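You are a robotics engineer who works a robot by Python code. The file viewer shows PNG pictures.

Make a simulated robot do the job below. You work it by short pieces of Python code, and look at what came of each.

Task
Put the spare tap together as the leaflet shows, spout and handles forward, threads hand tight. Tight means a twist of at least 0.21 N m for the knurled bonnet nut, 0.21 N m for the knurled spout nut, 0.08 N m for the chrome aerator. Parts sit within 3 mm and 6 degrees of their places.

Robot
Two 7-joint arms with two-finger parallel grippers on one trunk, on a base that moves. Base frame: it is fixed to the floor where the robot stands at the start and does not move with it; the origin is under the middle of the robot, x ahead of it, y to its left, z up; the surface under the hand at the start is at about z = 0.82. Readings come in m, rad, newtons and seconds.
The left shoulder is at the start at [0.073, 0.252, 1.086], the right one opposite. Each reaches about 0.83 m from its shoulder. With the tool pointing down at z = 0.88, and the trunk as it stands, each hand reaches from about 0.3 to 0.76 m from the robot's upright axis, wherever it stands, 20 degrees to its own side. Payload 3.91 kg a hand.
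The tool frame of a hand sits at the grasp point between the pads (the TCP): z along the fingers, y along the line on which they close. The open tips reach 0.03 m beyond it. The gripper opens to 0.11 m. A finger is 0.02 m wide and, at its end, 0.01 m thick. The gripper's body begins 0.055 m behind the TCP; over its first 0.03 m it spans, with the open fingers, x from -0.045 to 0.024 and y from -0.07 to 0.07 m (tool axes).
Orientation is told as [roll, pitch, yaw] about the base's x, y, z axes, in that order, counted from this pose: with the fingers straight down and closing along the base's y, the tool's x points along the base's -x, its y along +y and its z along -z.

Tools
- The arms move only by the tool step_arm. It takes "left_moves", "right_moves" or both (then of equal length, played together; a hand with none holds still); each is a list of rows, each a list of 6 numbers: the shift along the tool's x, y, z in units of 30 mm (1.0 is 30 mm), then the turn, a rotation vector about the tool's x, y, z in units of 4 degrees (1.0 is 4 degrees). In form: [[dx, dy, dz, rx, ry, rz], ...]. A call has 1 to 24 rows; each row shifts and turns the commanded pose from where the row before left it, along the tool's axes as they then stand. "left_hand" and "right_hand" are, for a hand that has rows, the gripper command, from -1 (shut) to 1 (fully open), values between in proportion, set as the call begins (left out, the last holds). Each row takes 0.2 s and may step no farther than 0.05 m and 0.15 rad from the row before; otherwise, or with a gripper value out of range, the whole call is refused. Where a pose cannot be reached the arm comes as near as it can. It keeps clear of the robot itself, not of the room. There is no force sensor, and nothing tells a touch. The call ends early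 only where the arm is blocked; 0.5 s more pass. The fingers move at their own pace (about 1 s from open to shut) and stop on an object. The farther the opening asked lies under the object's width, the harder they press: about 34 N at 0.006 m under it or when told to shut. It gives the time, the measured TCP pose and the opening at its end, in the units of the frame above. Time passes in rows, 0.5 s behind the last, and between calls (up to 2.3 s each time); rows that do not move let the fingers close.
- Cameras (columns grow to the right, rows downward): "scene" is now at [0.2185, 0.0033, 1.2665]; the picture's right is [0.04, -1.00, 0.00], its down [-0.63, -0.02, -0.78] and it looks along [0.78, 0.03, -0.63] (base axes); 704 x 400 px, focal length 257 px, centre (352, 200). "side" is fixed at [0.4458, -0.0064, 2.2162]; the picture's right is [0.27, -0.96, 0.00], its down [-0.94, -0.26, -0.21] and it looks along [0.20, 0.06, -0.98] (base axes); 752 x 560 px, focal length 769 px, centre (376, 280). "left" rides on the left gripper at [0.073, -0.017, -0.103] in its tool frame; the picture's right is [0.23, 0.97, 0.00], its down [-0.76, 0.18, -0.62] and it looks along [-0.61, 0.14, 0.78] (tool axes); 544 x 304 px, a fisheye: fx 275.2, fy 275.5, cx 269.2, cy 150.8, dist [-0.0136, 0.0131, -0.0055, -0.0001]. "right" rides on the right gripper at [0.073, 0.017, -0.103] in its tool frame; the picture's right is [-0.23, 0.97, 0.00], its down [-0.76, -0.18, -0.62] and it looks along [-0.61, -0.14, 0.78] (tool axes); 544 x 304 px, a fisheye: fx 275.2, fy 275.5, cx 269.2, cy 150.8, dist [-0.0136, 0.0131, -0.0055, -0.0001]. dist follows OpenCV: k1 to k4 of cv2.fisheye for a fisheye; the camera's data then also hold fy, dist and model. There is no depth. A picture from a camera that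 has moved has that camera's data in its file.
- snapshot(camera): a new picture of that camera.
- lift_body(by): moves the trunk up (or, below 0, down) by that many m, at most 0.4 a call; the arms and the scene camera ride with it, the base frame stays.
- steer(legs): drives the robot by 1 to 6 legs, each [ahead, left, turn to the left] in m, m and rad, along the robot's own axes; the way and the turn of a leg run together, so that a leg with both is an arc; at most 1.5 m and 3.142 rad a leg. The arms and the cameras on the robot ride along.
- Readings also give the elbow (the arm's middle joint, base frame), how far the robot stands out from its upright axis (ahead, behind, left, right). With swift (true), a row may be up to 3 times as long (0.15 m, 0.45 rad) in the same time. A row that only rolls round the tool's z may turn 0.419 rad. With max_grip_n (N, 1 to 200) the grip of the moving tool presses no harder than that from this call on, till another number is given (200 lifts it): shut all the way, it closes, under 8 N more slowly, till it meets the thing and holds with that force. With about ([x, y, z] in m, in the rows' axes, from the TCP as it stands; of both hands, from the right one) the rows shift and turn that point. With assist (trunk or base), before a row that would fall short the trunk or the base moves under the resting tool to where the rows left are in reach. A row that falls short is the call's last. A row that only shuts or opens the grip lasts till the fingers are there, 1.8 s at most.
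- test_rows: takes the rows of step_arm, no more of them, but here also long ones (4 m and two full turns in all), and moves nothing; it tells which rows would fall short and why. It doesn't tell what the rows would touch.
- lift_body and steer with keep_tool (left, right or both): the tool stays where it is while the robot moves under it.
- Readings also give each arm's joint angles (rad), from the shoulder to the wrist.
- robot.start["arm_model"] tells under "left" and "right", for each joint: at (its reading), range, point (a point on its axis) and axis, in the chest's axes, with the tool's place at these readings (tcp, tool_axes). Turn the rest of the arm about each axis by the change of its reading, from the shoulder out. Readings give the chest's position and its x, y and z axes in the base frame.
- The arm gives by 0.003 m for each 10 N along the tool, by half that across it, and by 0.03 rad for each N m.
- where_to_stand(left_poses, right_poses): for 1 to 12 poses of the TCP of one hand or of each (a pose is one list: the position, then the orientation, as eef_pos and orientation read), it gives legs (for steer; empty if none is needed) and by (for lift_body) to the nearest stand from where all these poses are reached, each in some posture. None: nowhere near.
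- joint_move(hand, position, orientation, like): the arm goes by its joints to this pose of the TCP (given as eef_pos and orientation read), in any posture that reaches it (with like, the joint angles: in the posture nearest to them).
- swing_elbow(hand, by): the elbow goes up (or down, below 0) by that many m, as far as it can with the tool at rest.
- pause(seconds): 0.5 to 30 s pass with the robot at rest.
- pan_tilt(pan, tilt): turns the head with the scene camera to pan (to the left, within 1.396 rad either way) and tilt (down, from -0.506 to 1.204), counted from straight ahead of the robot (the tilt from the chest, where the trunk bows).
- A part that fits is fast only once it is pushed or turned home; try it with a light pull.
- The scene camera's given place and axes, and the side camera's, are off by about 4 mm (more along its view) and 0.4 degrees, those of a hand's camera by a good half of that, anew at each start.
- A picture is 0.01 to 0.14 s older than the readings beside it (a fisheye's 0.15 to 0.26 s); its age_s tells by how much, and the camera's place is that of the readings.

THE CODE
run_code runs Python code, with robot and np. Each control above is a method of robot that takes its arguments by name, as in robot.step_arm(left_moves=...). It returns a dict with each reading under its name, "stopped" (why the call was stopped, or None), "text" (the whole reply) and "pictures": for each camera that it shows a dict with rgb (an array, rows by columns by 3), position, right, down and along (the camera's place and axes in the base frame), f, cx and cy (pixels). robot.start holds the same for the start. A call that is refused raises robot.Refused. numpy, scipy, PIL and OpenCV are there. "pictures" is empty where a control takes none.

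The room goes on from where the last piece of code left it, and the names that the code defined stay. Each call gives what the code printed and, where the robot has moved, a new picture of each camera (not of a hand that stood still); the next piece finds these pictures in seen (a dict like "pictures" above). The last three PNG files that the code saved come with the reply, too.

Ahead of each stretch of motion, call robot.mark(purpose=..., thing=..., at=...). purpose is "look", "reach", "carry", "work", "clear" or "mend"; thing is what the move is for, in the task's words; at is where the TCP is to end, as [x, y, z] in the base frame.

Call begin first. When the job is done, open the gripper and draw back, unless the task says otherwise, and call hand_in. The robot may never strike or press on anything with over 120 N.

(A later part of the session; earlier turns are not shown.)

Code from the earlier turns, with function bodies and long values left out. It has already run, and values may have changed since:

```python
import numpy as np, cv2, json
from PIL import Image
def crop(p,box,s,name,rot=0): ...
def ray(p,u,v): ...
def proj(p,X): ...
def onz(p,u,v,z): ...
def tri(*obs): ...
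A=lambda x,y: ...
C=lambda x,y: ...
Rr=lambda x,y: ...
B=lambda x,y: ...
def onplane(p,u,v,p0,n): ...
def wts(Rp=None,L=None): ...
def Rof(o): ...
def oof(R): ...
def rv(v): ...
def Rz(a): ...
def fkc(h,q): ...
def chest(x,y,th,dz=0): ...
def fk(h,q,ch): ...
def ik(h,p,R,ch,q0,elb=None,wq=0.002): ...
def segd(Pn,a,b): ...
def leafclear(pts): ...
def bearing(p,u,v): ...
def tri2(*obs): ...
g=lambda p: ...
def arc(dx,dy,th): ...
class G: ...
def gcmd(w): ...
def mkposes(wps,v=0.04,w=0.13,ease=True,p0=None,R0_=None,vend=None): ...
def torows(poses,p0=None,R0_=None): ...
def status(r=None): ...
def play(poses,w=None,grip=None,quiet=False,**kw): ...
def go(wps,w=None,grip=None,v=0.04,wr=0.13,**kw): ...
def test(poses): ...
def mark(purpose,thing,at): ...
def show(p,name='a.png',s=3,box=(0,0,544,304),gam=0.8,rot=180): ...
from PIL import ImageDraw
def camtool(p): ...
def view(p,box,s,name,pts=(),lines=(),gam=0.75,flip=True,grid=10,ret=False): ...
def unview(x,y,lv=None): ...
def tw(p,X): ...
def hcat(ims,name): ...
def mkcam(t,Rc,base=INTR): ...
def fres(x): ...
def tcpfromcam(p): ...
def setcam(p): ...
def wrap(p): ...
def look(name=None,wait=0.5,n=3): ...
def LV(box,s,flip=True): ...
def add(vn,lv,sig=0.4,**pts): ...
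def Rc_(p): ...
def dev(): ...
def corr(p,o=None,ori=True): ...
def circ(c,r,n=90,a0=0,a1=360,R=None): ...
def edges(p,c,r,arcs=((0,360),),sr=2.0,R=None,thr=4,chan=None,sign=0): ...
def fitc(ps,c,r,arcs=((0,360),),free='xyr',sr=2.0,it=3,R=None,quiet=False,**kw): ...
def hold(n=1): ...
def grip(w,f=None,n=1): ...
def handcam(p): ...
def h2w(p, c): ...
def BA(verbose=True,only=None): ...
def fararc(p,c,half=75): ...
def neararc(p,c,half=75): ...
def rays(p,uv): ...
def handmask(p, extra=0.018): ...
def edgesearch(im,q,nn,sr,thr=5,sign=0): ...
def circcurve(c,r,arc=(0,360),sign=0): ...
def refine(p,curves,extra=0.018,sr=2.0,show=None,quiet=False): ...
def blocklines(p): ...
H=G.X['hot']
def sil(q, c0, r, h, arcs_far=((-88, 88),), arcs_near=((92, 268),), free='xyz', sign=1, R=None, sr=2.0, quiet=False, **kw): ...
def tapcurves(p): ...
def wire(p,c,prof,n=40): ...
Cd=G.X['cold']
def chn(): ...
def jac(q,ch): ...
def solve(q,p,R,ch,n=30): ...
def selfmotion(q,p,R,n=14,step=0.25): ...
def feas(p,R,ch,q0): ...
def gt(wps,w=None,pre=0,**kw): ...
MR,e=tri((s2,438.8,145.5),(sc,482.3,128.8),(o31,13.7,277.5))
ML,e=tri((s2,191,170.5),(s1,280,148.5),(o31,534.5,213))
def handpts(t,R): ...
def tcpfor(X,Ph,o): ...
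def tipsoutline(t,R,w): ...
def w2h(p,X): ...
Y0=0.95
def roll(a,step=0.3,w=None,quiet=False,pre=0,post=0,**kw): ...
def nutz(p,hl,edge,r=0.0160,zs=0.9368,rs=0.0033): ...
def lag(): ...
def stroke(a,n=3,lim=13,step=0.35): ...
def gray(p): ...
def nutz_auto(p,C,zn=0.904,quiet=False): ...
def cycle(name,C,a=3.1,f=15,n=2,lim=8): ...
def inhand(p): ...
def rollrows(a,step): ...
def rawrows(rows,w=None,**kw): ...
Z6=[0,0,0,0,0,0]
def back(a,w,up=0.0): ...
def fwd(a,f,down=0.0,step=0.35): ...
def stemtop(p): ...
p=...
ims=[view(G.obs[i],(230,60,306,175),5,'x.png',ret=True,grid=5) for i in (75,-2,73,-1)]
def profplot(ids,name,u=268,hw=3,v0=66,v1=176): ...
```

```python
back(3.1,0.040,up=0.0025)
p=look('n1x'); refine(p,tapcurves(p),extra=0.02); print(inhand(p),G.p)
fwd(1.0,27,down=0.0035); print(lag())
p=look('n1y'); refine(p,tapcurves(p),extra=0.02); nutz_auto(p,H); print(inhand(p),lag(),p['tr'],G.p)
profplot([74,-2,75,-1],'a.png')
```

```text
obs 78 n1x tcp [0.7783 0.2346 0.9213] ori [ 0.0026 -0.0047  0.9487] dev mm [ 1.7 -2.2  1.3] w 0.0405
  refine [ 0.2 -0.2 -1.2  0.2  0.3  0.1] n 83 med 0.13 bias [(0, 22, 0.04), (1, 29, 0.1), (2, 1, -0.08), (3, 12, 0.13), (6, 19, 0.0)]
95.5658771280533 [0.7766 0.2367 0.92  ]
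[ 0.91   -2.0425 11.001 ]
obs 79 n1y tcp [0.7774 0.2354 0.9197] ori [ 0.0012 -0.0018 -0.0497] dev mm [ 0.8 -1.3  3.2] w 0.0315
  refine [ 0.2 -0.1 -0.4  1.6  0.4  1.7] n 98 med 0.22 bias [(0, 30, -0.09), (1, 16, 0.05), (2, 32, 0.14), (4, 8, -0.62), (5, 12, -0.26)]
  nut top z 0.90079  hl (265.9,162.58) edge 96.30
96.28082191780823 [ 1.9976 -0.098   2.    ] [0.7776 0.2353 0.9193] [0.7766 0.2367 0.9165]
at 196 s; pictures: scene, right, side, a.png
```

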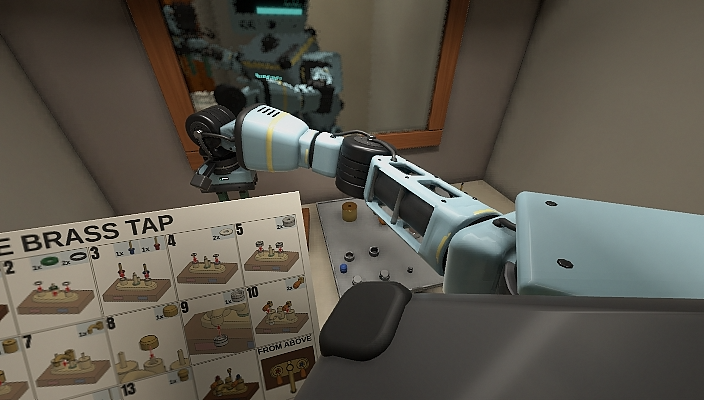

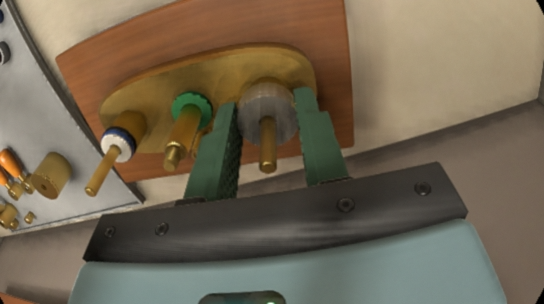

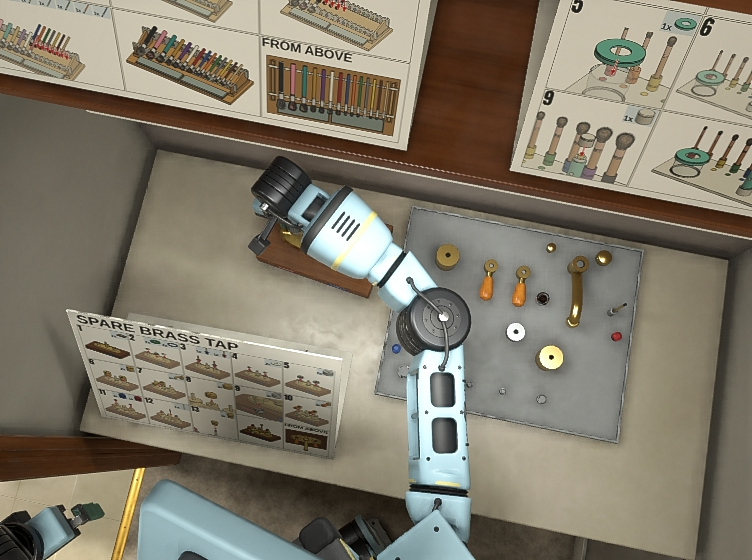

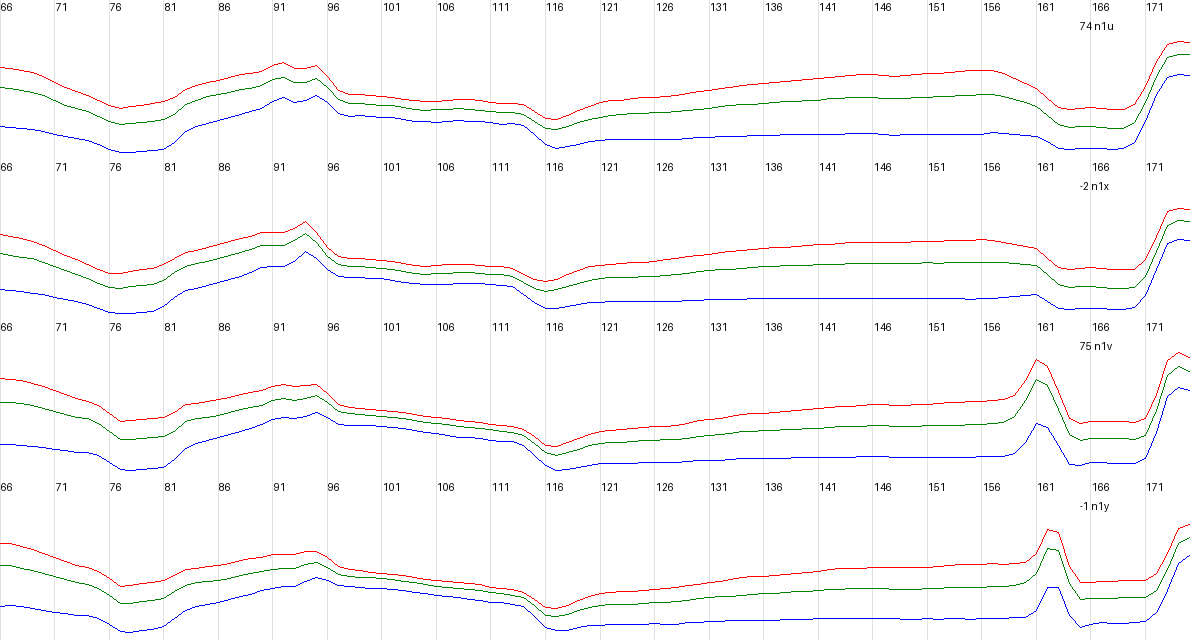

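```python
roll(0.5,0.25); print(lag())
p=look('n1z'); refine(p,tapcurves(p),extra=0.02); print(inhand(p),lag(),p['tr'],G.p)
profplot([-2,-1],'a.png')
```

```text
t 197.3 pos [0.7777 0.2358 0.921 ] ori [0.005, -0.005, -0.541] w 0.0319 | err mm [ 1.1 -0.9  4.5] mrad [ 2. -7.  9.] 
   q [1.997, 0.745, -1.258, 1.073, -1.763, 1.735, -1.391] elb [0.6423, -0.0395, 1.0639] chest [0.1081, 0.018, 1.0959] 
[ 1.6801 -6.8686  9.0125]
obs 80 n1z tcp [0.7762 0.2358 0.9196] ori [ 0.0035 -0.005  -0.5482] dev mm [-0.4 -0.9  3.1] w 0.0317
  refine [ 1.6  0.2 -0.9  0.3 -0.   1.2] n 96 med 0.16 bias [(0, 20, 0.0), (1, 14, 0.12), (2, 24, -0.04), (3, 31, 0.07), (5, 7, -0.34)]
97.35102739726027 [-1.428  -6.1612  1.006 ] [0.7777 0.236  0.9187] [0.7766 0.2367 0.9165]
at 198 s; pictures: scene, right, side, a.png
```

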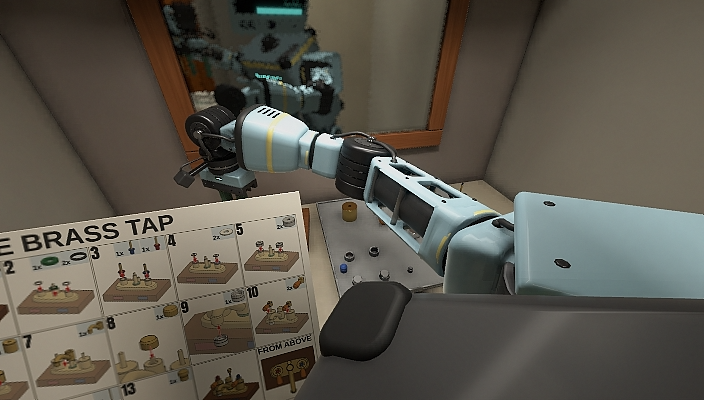

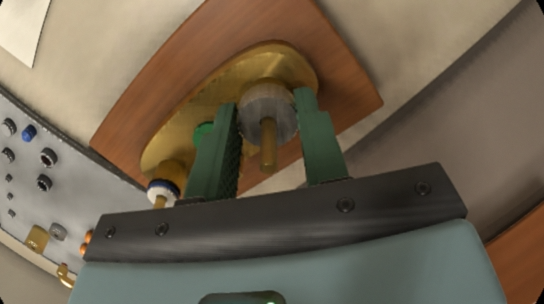

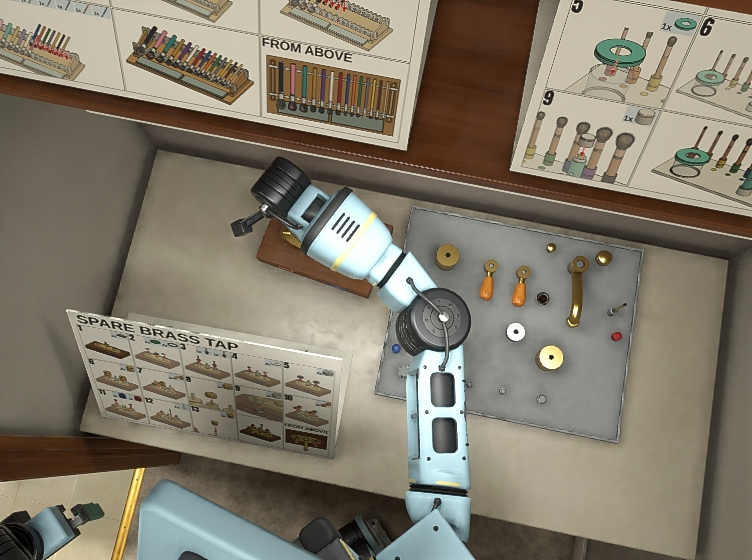

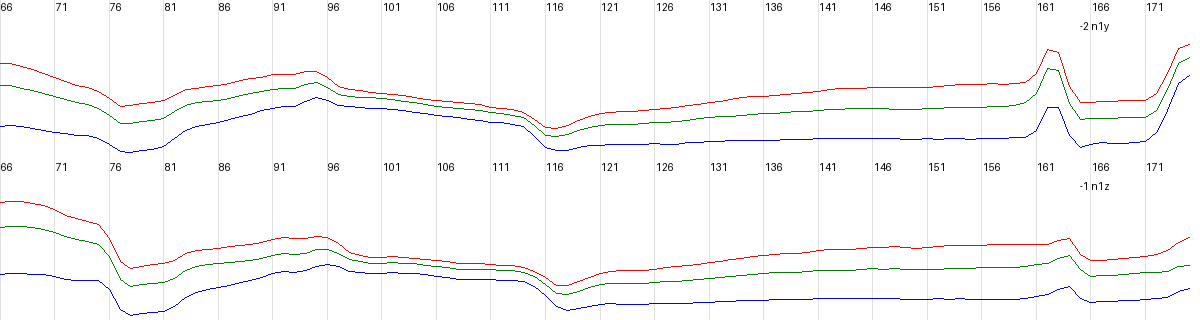

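```python
mark('clear','bonnet nut',[G.p[0],G.p[1],0.975])
rawrows([Z6],w=0.042)
n2=np.array(G.X['nut2'])
mark('reach','bonnet nut',[n2[0],n2[1],0.86])
p0=G.p.copy()
r=gt([(p0+[0,0,0.04],None),(np.array([0.772,0.218,0.985]),[0,0,-0.45]),(np.array([0.735,0.0,0.975]),[0,0,-0.2]),(np.array([0.71,-0.165,0.925]),[0,0,-0.05]),(np.array([n2[0],n2[1],0.893]),[0,0,0])],w=0.046)
p=look('n2a')
res2=sil(p,np.array([0.7062,-0.1932,0.8414]),0.0163,0.0154,free='xy')
view(p,(170,20,370,190),5,'a.png',lines=wire(p,np.array([res2[0],res2[1],0]),[(0.8414,0.0045),(0.8414,0.016),(0.826,0.0163)]))
```

```text
t 201.7 pos [ 0.7066 -0.1945  0.8932] ori [0.0, -0.004, -0.003] w 0.046 | err mm [ 0.4 -1.3  0.2] mrad [-0. -4. -3.] 
   q [1.894, 2.056, -1.459, 2.014, -1.517, 1.456, -2.262] elb [0.4855, -0.4079, 1.116] chest [0.1084, 0.0181, 1.0961] 
obs 81 n2a tcp [ 0.706  -0.1943  0.8922] ori [-0.001  -0.0038 -0.0044] dev mm [-0.2 -1.1 -0.8] w 0.046
  sil [ 0.7058 -0.1934  0.8414] dia 32.60 h 15.40 n 74 med 0.15
at 202 s; pictures: scene, right, side, a.png
```

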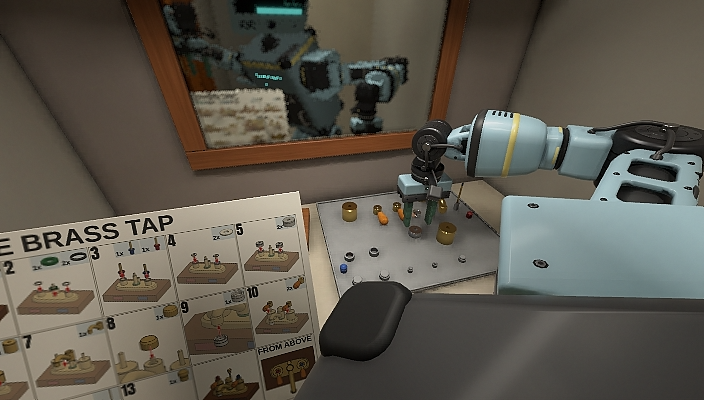

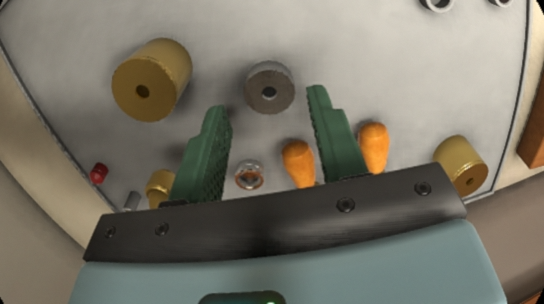

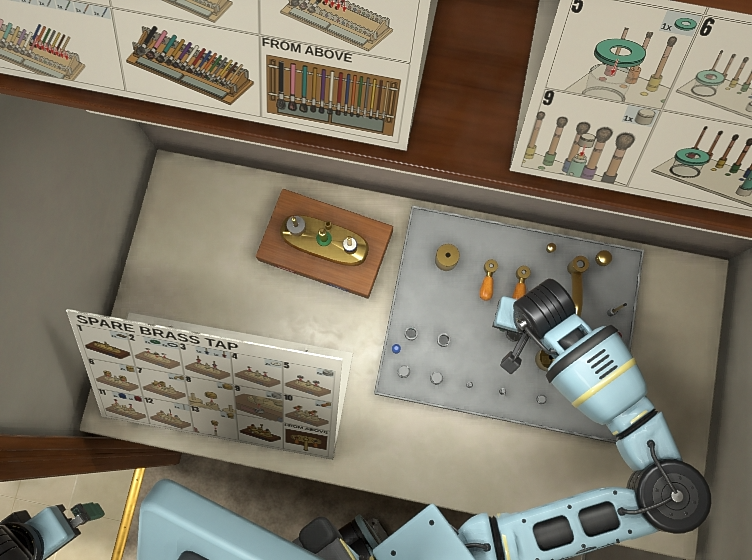

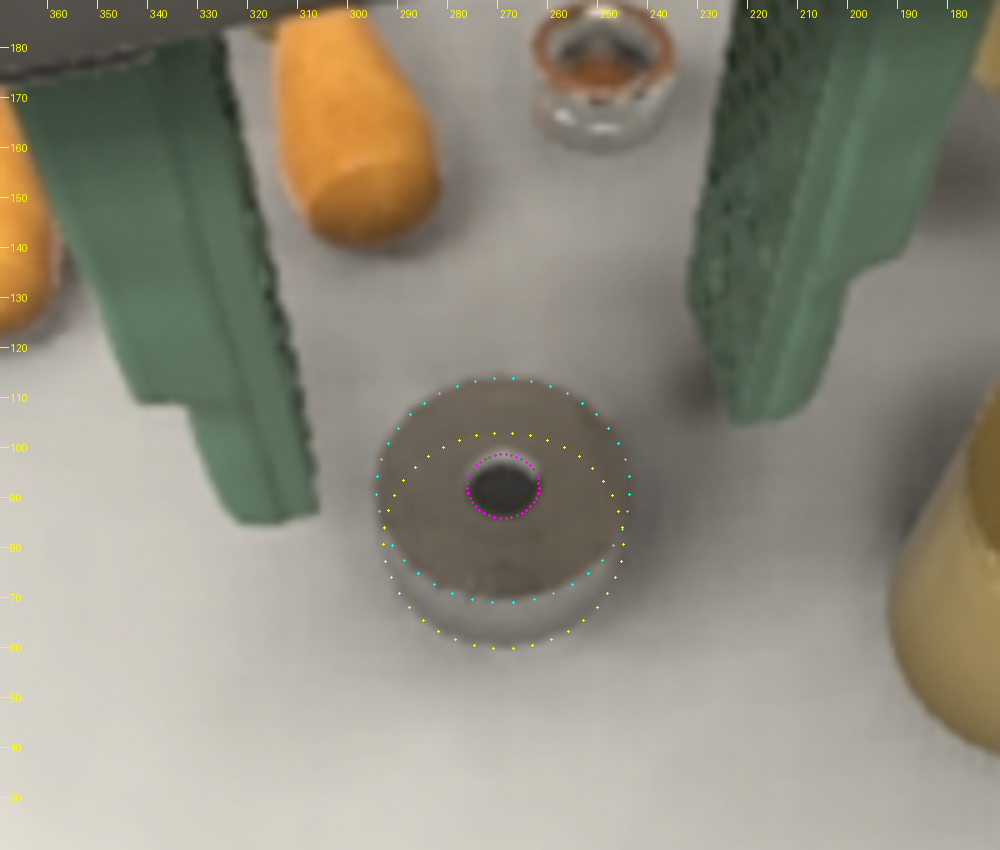

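```python
p=G.obs[-1]
d=np.array([0.7061,-0.1934,0.8585])-p['t']
r=go([(G.p+d,None)],v=0.02)
grip(0,27)
p=look('n2b')
hc=handcam(p)
print(inhand(p))
zz=0.8414-p['t'][2]; print(zz)
c_,r_=fitc([hc],np.array([0.0005,0,zz]),0.0046,arcs=((100,260),),free='xy')
view(p,(220,60,320,160),8,'a.png',lines=wire(hc,np.array([c_[0],c_[1],0]),[(zz,0.0046),(zz,0.0157),(zz-0.0154,0.0163)]))
```

```text
t 203.4 pos [ 0.7063 -0.1918  0.8626] ori [-0.002, -0.005, -0.003] w 0.046 | err mm [0.  0.5 3.3] mrad [-2. -5. -3.] 
   q [1.861, 2.037, -1.538, 2.009, -1.553, 1.353, -2.25] elb [0.4915, -0.4055, 1.1187] chest [0.1084, 0.0181, 1.0961] 
t 204.4 pos [ 0.7049 -0.1931  0.8626] ori [-0.002, -0.005, -0.003] w 0.0321 | err mm [-1.4 -0.8  3.3] mrad [-2. -5. -3.] 
   q [1.861, 2.039, -1.538, 2.011, -1.553, 1.353, -2.253] elb [0.4941, -0.4035, 1.1174] chest [0.1084, 0.0181, 1.0961] 
obs 82 n2b tcp [ 0.706  -0.1937  0.8602] ori [-0.0023 -0.0022 -0.0041] dev mm [-0.3 -1.5  0.9] w 0.0321
93.96009771986971
-0.018802933784060838
  circle [ 0.0002 -0.0002 -0.0188] dia 9.20 n 39 med 0.09
at 205 s; pictures: scene, right, side, a.png
```

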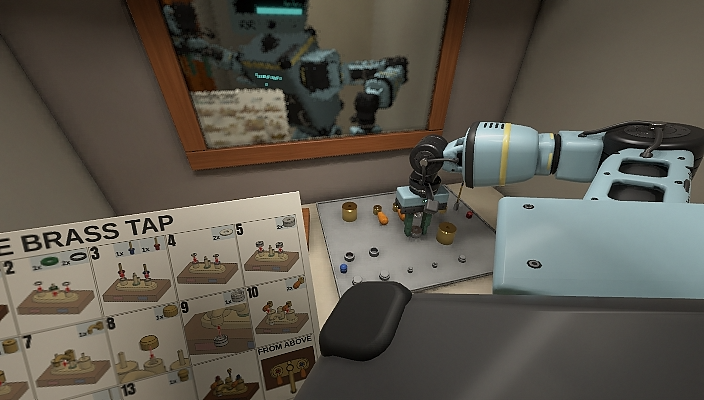

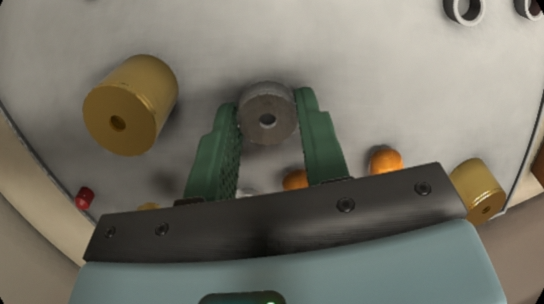

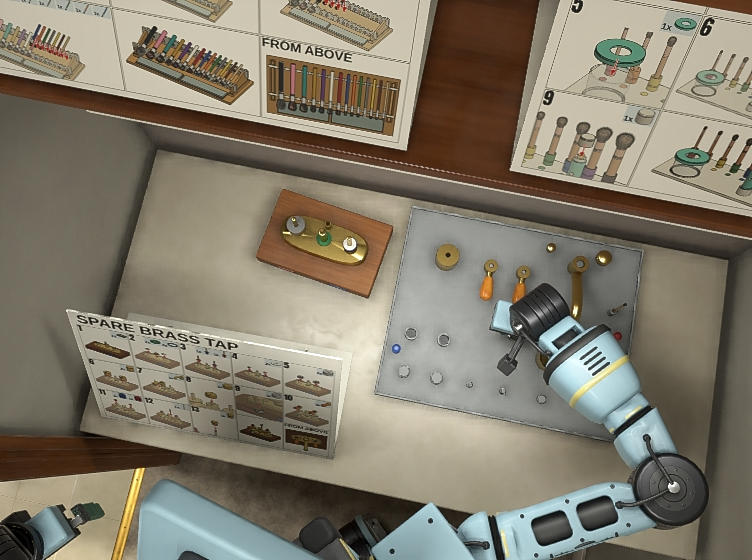

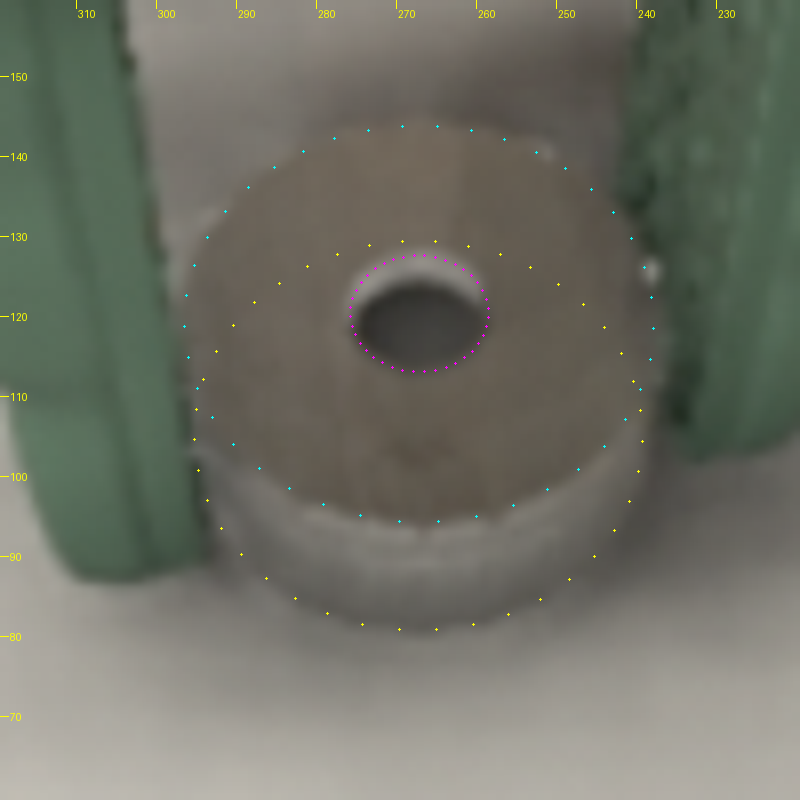

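```python
cn=np.array([0.0004,-0.0002,-0.0192])
G.tap.update(hotbase=True)
p0=G.p.copy()
tg=tcpfor(np.array([Cd[0],0.1339,0.9375+0.003+0.003]),cn,[0,0,Y0]); print(tg)
wps=[(p0+[0,0,0.04],None),(np.array([0.728,-0.08,0.96]),[0,0,0.25]),(np.array([0.76,0.09,0.992]),[0,0,0.8]),(np.array([tg[0]-0.0012,tg[1]+0.0012,0.985]),[0,0,Y0]),(np.array([tg[0]-0.0012,tg[1]+0.0012,0.9635]),[0,0,Y0])]
ps=mkposes(wps,0.04,0.13); print(len(ps))
test(ps+[(np.array([tg[0],tg[1],0.92]),Rof([0,0,y])) for y in (Y0,0,-1,-2,-3,-4,-4.75)])
mark('carry','bonnet nut',[tg[0],tg[1],0.925])
r=gt(wps)
p=look('n2c')
refine(p,tapcurves(p),extra=0.02)
print(p['t'],p['tr'])
view(p,(190,50,350,190),6,'a.png',lines=wire(p,np.array([Cd[0],Cd[1],0]),[(0.9375,0.0037),(0.8983,0.0105),(0.8697,0.0125)]))
```

```text
[0.7702 0.1337 0.9627]
12
every row is in reach
t 207.7 pos [0.7689 0.134  0.9675] ori [0.004, -0.002, 0.944] w 0.0321 | err mm [-0.1 -0.9  4. ] mrad [ 4.  2. -6.] 
   q [2.018, 1.059, -1.229, 1.429, -1.649, 1.824, -2.817] elb [0.654, -0.1449, 1.08] chest [0.1087, 0.0177, 1.0975] 
obs 83 n2c tcp [0.7695 0.1339 0.9657] ori [ 0.0034 -0.      0.9425] dev mm [ 0.5 -1.   2.2] w 0.0321
  refine [ 0.2  0.1 -1.4 -0.   0.4 -0.9] n 79 med 0.15 bias [(0, 19, -0.04), (1, 21, 0.24), (2, 30, 0.15), (4, 9, 0.13)]
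[0.7695 0.1339 0.9657] [0.7697 0.134  0.9644]
at 208 s; pictures: scene, right, side, a.png
```

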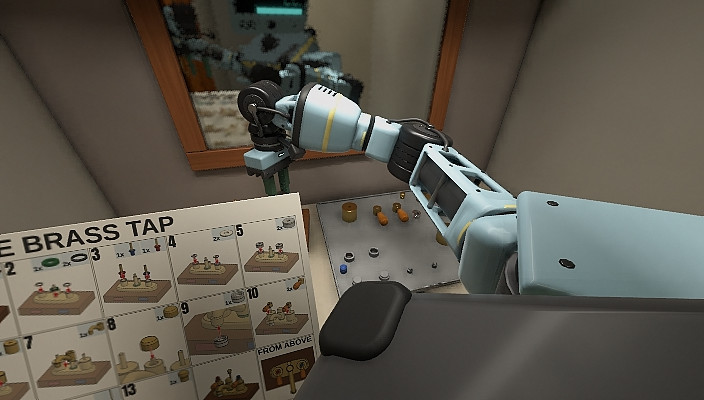

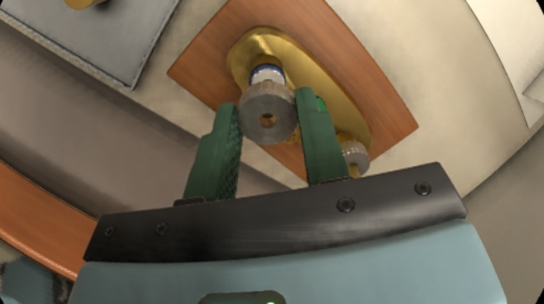

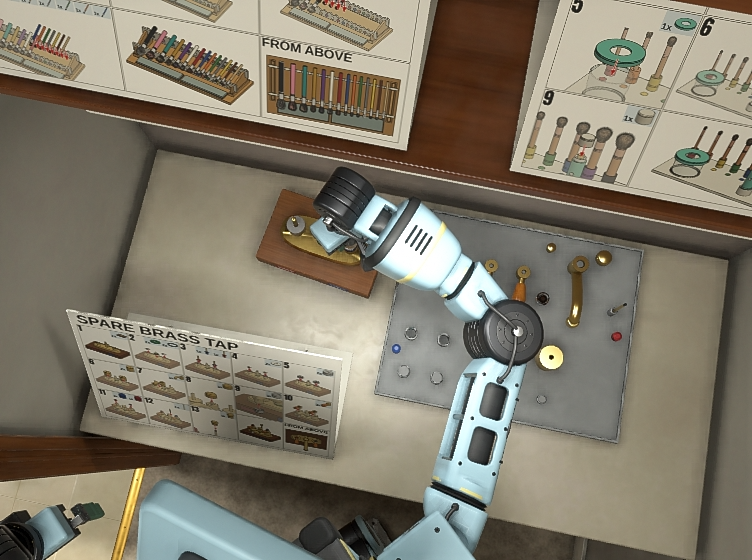

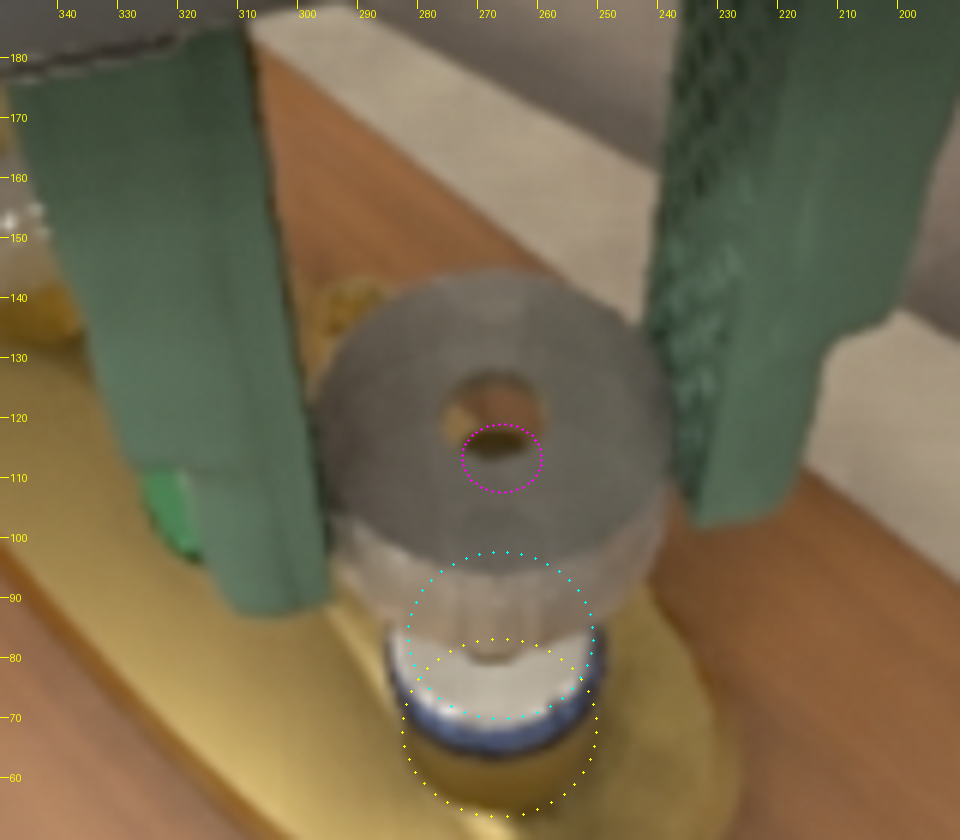

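```python
p0=G.p.copy()
r=go([(p0+[0.0002,0,-0.010],None)],v=0.005)
p=look('n2d')
refine(p,tapcurves(p),extra=0.02)
print(p['tr'],G.p)
view(p,(190,50,350,190),6,'a.png')
if p['tr'][2]-G.p[2]<0.0028:
    p0=G.p.copy()
    r=go([(p0+[0.0002,0,-0.022],None),(p0+[0.0002,0,-0.0315],None)],v=0.008)
    p=look('n2e'); refine(p,tapcurves(p),extra=0.02); print(p['tr'],G.p,inhand(p))
    view(p,(190,50,350,190),6,'b.png')
```

```text
t 209.3 pos [0.7709 0.1329 0.956 ] ori [0.004, -0.001, 0.943] w 0.0321 | err mm [ 1.7 -2.   2.5] mrad [ 3.  3. -7.] 
   q [1.997, 1.063, -1.232, 1.435, -1.655, 1.803, -2.819] elb [0.6552, -0.1398, 1.0785] chest [0.1086, 0.0176, 1.0975] 
obs 84 n2d tcp [0.7706 0.1343 0.9548] ori [ 0.0045 -0.0006  0.9432] dev mm [ 1.4 -0.6  1.3] w 0.0321
  refine [-0.1 -0.5 -1.6 -0.8  0.3 -0.8] n 103 med 0.12 bias [(0, 17, 0.02), (1, 20, 0.15), (2, 24, 0.04), (3, 30, 0.13), (5, 12, 0.39)]
[0.7705 0.1339 0.9531] [0.7692 0.1349 0.9535]
t 211.2 pos [0.7703 0.1346 0.9276] ori [0.001, -0.005, 0.942] w 0.0322 | err mm [ 0.9 -0.3  5.6] mrad [ 5. -2. -8.] 
   q [1.941, 1.075, -1.243, 1.452, -1.672, 1.738, -2.815] elb [0.6508, -0.1483, 1.0641] chest [0.1085, 0.0178, 1.0975] 
obs 85 n2e tcp [0.7695 0.1347 0.925 ] ori [ 0.0016 -0.0054  0.9435] dev mm [ 0.1 -0.2  3. ] w 0.0321
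  refine [ 1.1 -0.5 -0.5 -0.5 -0.6 -0.8] n 79 med 0.09 bias [(0, 2, 0.01), (1, 13, 0.05), (2, 25, 0.04), (3, 31, 0.06), (5, 8, 0.07)]
[0.7706 0.1342 0.9245] [0.7694 0.1349 0.922 ] 94.8940795559667
at 212 s; pictures: scene, right, side, a.png, b.png
```

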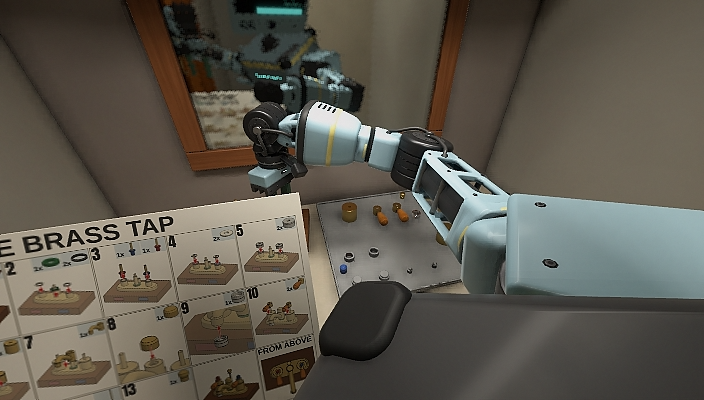

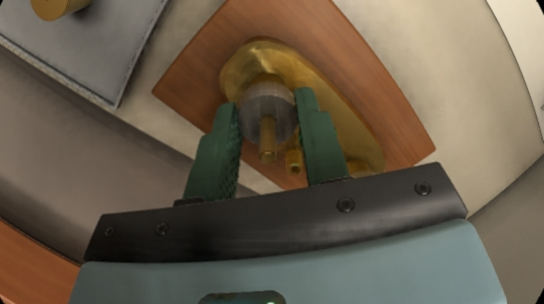

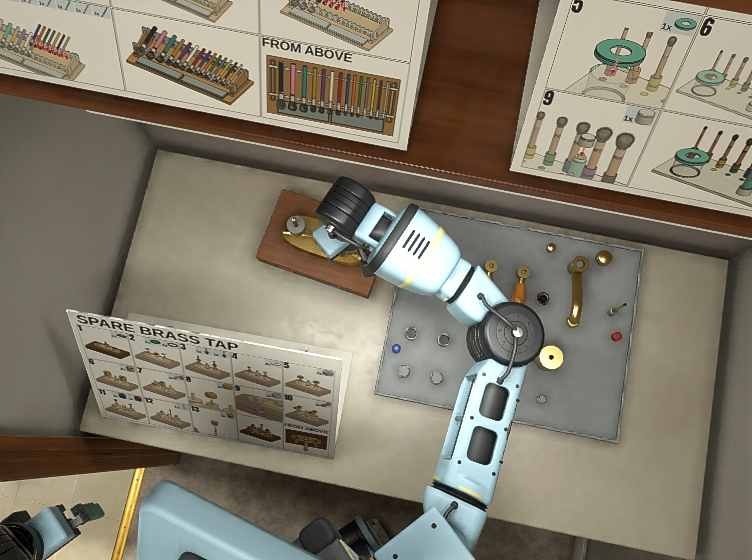

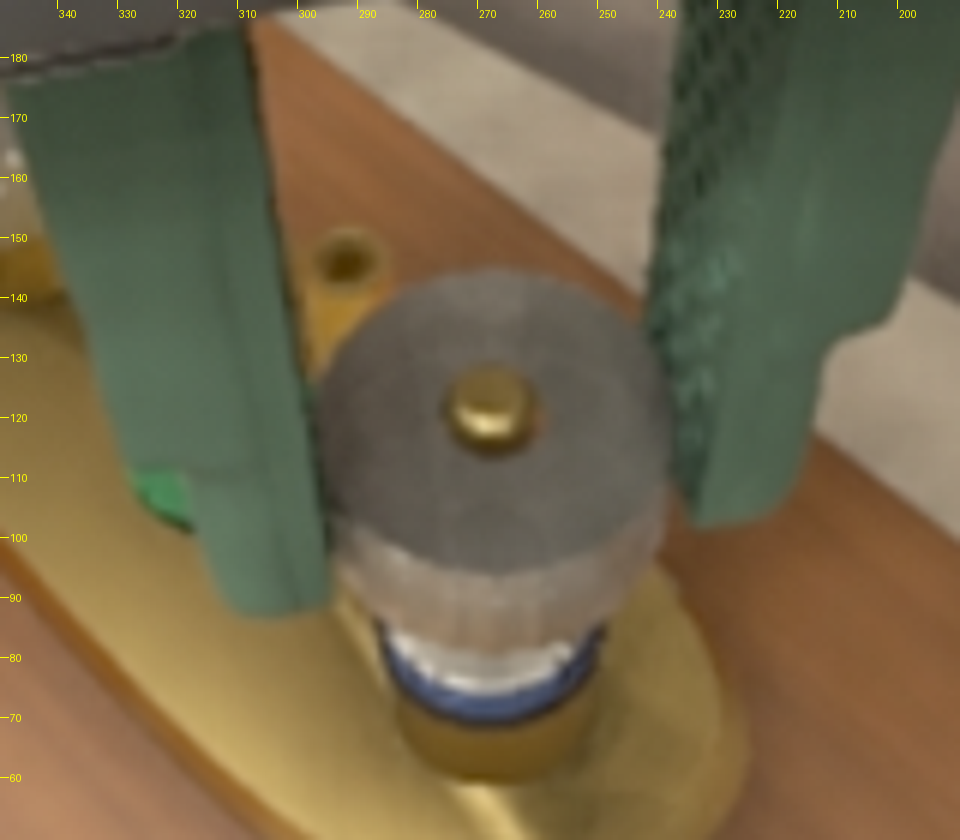

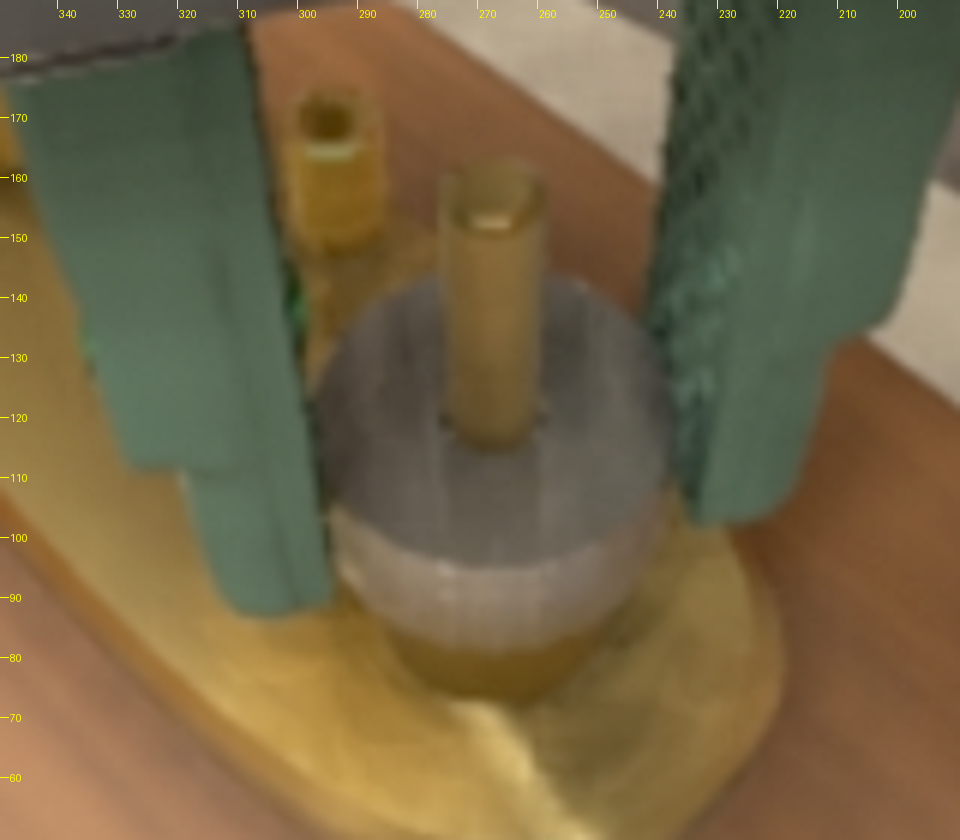

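```python
print('MR',MR,'ML',ML)
sdp=robot.snapshot(camera='side')['pictures']['side']
for uv in [(252,253),(247,247),(258,255)]:
    for z in (1.01,1.04):
        X=onz(sdp,uv[0],uv[1],z); print(uv,z,np.round(np.linalg.norm(X[:2]-H[:2]),4))
ln=[np.array([[0.9075-0.066*y,y,z] for y in np.linspace(-0.34,0.35,60)]) for z in (0.967,)]
ims=[view(G.obs[i],(0,100,544,304),1,'x.png',lines=ln,ret=True,flip=False,grid=50) for i in (83,80)]
hcat(ims,'a.png')
```

```text
MR [ 0.9298 -0.3405  0.9674] ML [0.8858 0.3494 0.9691]
(252, 253) 1.01 0.0974
(252, 253) 1.04 0.1012
(247, 247) 1.01 0.0947
(247, 247) 1.04 0.0975
(258, 255) 1.01 0.0952
(258, 255) 1.04 0.0998
Traceback (most recent call last):
  File "code119", line 7, in <module>
    ims=[view(G.obs[i],(0,100,544,304),1,'x.png',lines=ln,ret=True,flip=False,grid=50) for i in (83,80)]
         ~~~~^^^^^^^^^^^^^^^^^^^^^^^^^^^^^^^^^^^^^^^^^^^^^^^^^^^^^^^^^^^^^^^^^^^^^^^^^
  File "code16", line 26, in view
    x,y=tf(*q);d.ellipse([x-1,y-1,x+1,y+1],fill=cols[i%6])
        ~~^^^^
TypeError: view.<locals>.tf() takes 2 positional arguments but 3 were given
at 212 s; pictures: none, as the robot has not moved
```

```python
def pl(p,pts): 
    out=[]
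    for X in pts:
        u=proj(p,np.array(X))
        if np.all(np.isfinite(u)): out.append(u)
    return np.array(out)
ims=[]
for i in (83,80,66):
    p=G.obs[i]
    ln=[pl(p,[[0.9075-0.066*y,y,z] for y in np.linspace(-0.34,0.35,140)]) for z in (0.968,)]
    ims.append(view(p,(0,150,544,304),2,'x.png',lines=ln,ret=True,flip=False,grid=50))
W=ims[0].size[0]; Hh=ims[0].size[1]
im=Image.new('RGB',(W,Hh*3)); [im.paste(x,(0,Hh*k)) for k,x in enumerate(ims)]; im.save('a.png')
```

```text
at 212 s; pictures: a.png
```

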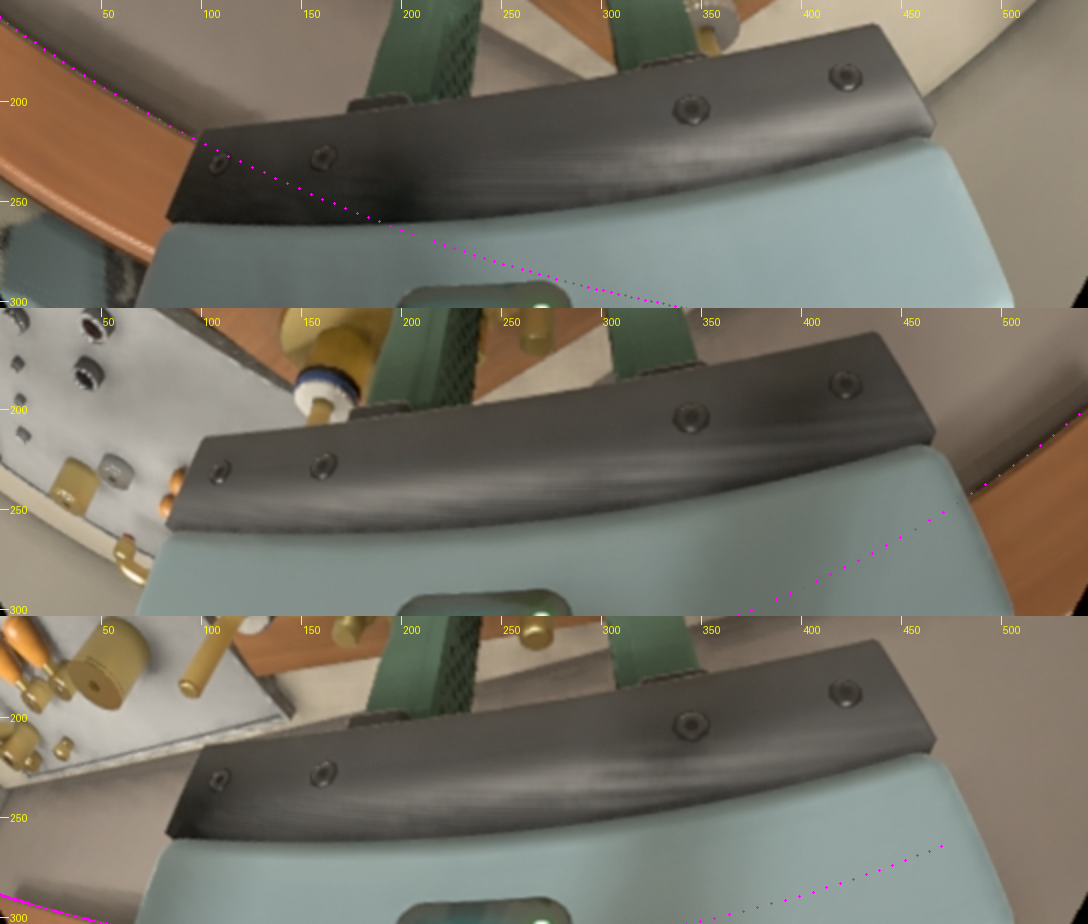

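```python
mark('work','bonnet nut',list(G.p))
nutz_auto(G.obs[-1],Cd)
rawrows(rollrows(5.7,0.36)); status(); print(lag())
p=look('n2f'); refine(p,tapcurves(p),extra=0.02); print(p['tr'],G.p,inhand(p))
view(p,(190,50,350,190),6,'a.png')
```

```text
nut top z 0.90744  hl (267.2,152.22) edge 94.86
t 215.4 pos [0.7696 0.1333 0.9258] ori [-0.003, 0.002, 1.528] w 0.0321 | err mm [ 0.2 -1.6  3.8] mrad [-2. -3. -5.] 
   q [1.836, 1.047, -1.073, 1.449, -1.742, 1.81, 2.875] elb [0.6508, -0.1425, 1.0492] chest [0.1091, 0.0185, 1.0948] 
[-2.119  -2.9172 -5.1823]
obs 86 n2f tcp [0.7697 0.134  0.9249] ori [-0.0021  0.0009  1.5287] dev mm [ 0.3 -0.9  2.9] w 0.0321
  refine [ 0.6 -0.3 -1.1 -0.2 -0.4 -0.6] n 44 med 0.12 bias [(1, 16, 0.08), (2, 23, 0.12), (4, 3, 0.14), (5, 2, -0.87)]
[0.7702 0.1337 0.9237] [0.7694 0.1349 0.922 ] 94.84126258005489
at 216 s; pictures: scene, right, side, a.png
```

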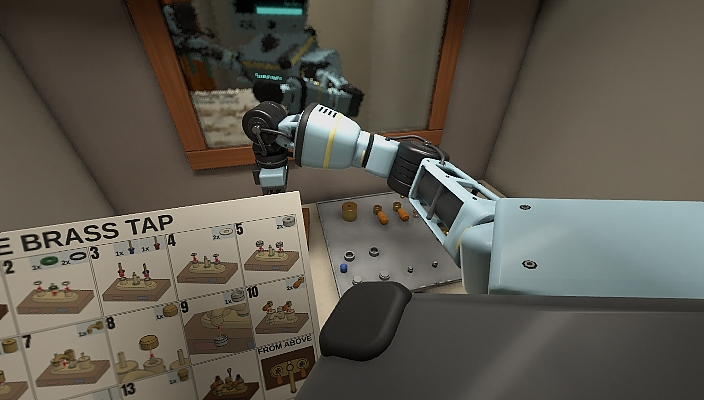

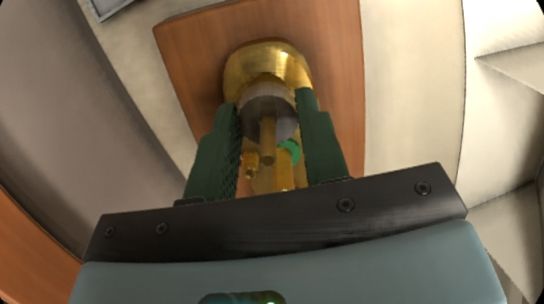

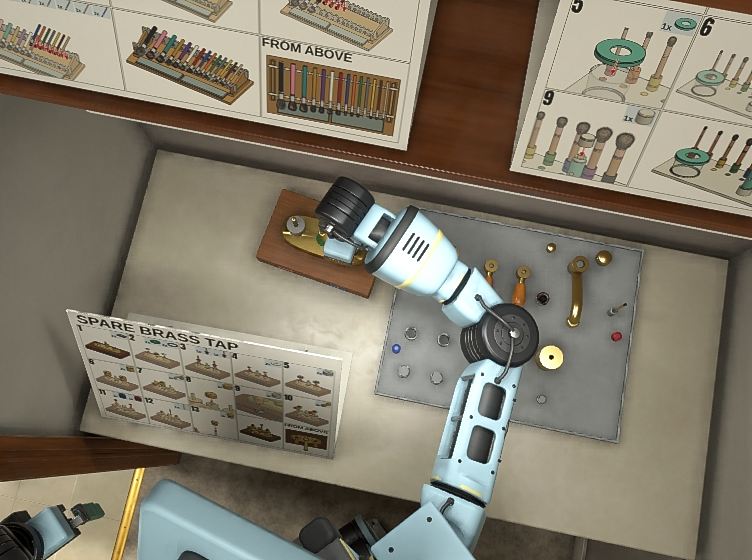

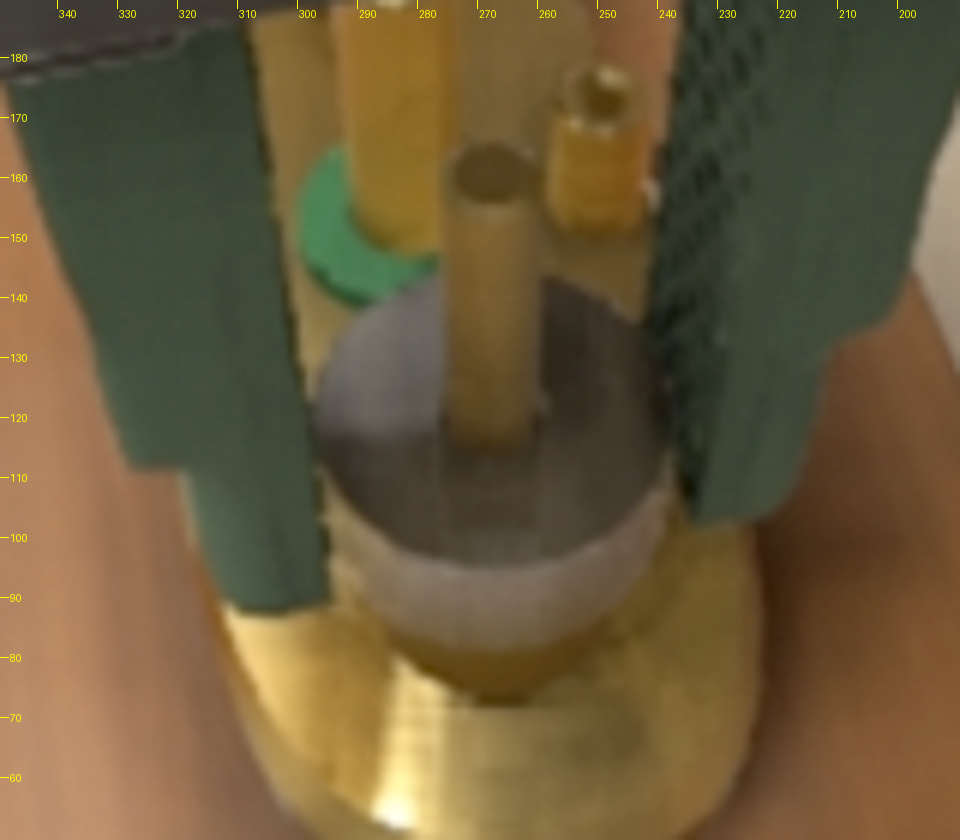

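```python
back(5.7,0.040)
p=look('n2g'); refine(p,tapcurves(p),extra=0.02); nutz_auto(p,Cd); e0=inhand(p); print(e0,p['tr'],G.p)
fwd(5.7,27,down=0.002,step=0.38); l=lag(); print(l)
p=look('n2h'); e1=inhand(p); print(e1)
if l[2]<7:
    back(5.7,0.040,up=0.0008)
    p=look('n2i'); refine(p,tapcurves(p),extra=0.02); nutz_auto(p,Cd); e0=inhand(p); print(e0,p['tr'],G.p)
    fwd(5.7,27,down=0.003,step=0.38); l=lag(); print(l)
    p=look('n2j'); e1=inhand(p); print(e1)
profplot([86,-3,-1,85,-4,-2],'a.png')
```

```text
obs 87 n2g tcp [0.77   0.1351 0.9226] ori [-0.001   0.0018  0.9519] dev mm [0.6 0.2 0.6] w 0.04
  refine [ 0.  -1.2 -0.8 -0.9  0.2 -0.5] n 73 med 0.11 bias [(1, 13, 0.08), (2, 26, -0.05), (3, 32, 0.08), (5, 1, 0.41), (6, 1, -0.27)]
  nut top z 0.90568  hl (267.8,153.61) edge 93.50
97.37807183364839 [0.77   0.1339 0.9218] [0.7694 0.1349 0.922 ]
[-6.0676 -1.7845  3.8207]
obs 88 n2h tcp [0.77   0.1337 0.9219] ori [-0.0035  0.0015  1.5364] dev mm [ 0.6 -1.2  1.9] w 0.032
97.30508474576271
obs 89 n2i tcp [0.7689 0.1335 0.9206] ori [ 0.0013 -0.003   0.95  ] dev mm [-0.5 -1.4 -0.2] w 0.0402
  refine [ 1.  -0.4 -0.7 -0.6 -0.3 -0.4] n 49 med 0.09 bias [(1, 13, 0.16), (2, 32, 0.06), (5, 4, 0.47)]
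  nut top z 0.90408  hl (269.7,156.43) edge 93.50
97.37038626609441 [0.7698 0.1331 0.9199] [0.7694 0.1349 0.9208]
[-2.0349 -0.927   2.8157]
obs 90 n2j tcp [0.7704 0.1346 0.9192] ori [-0.0042  0.0017  1.5346] dev mm [ 0.9 -0.2  1.4] w 0.0314
97.44275618374559
at 234 s; pictures: scene, right, side, a.png
```

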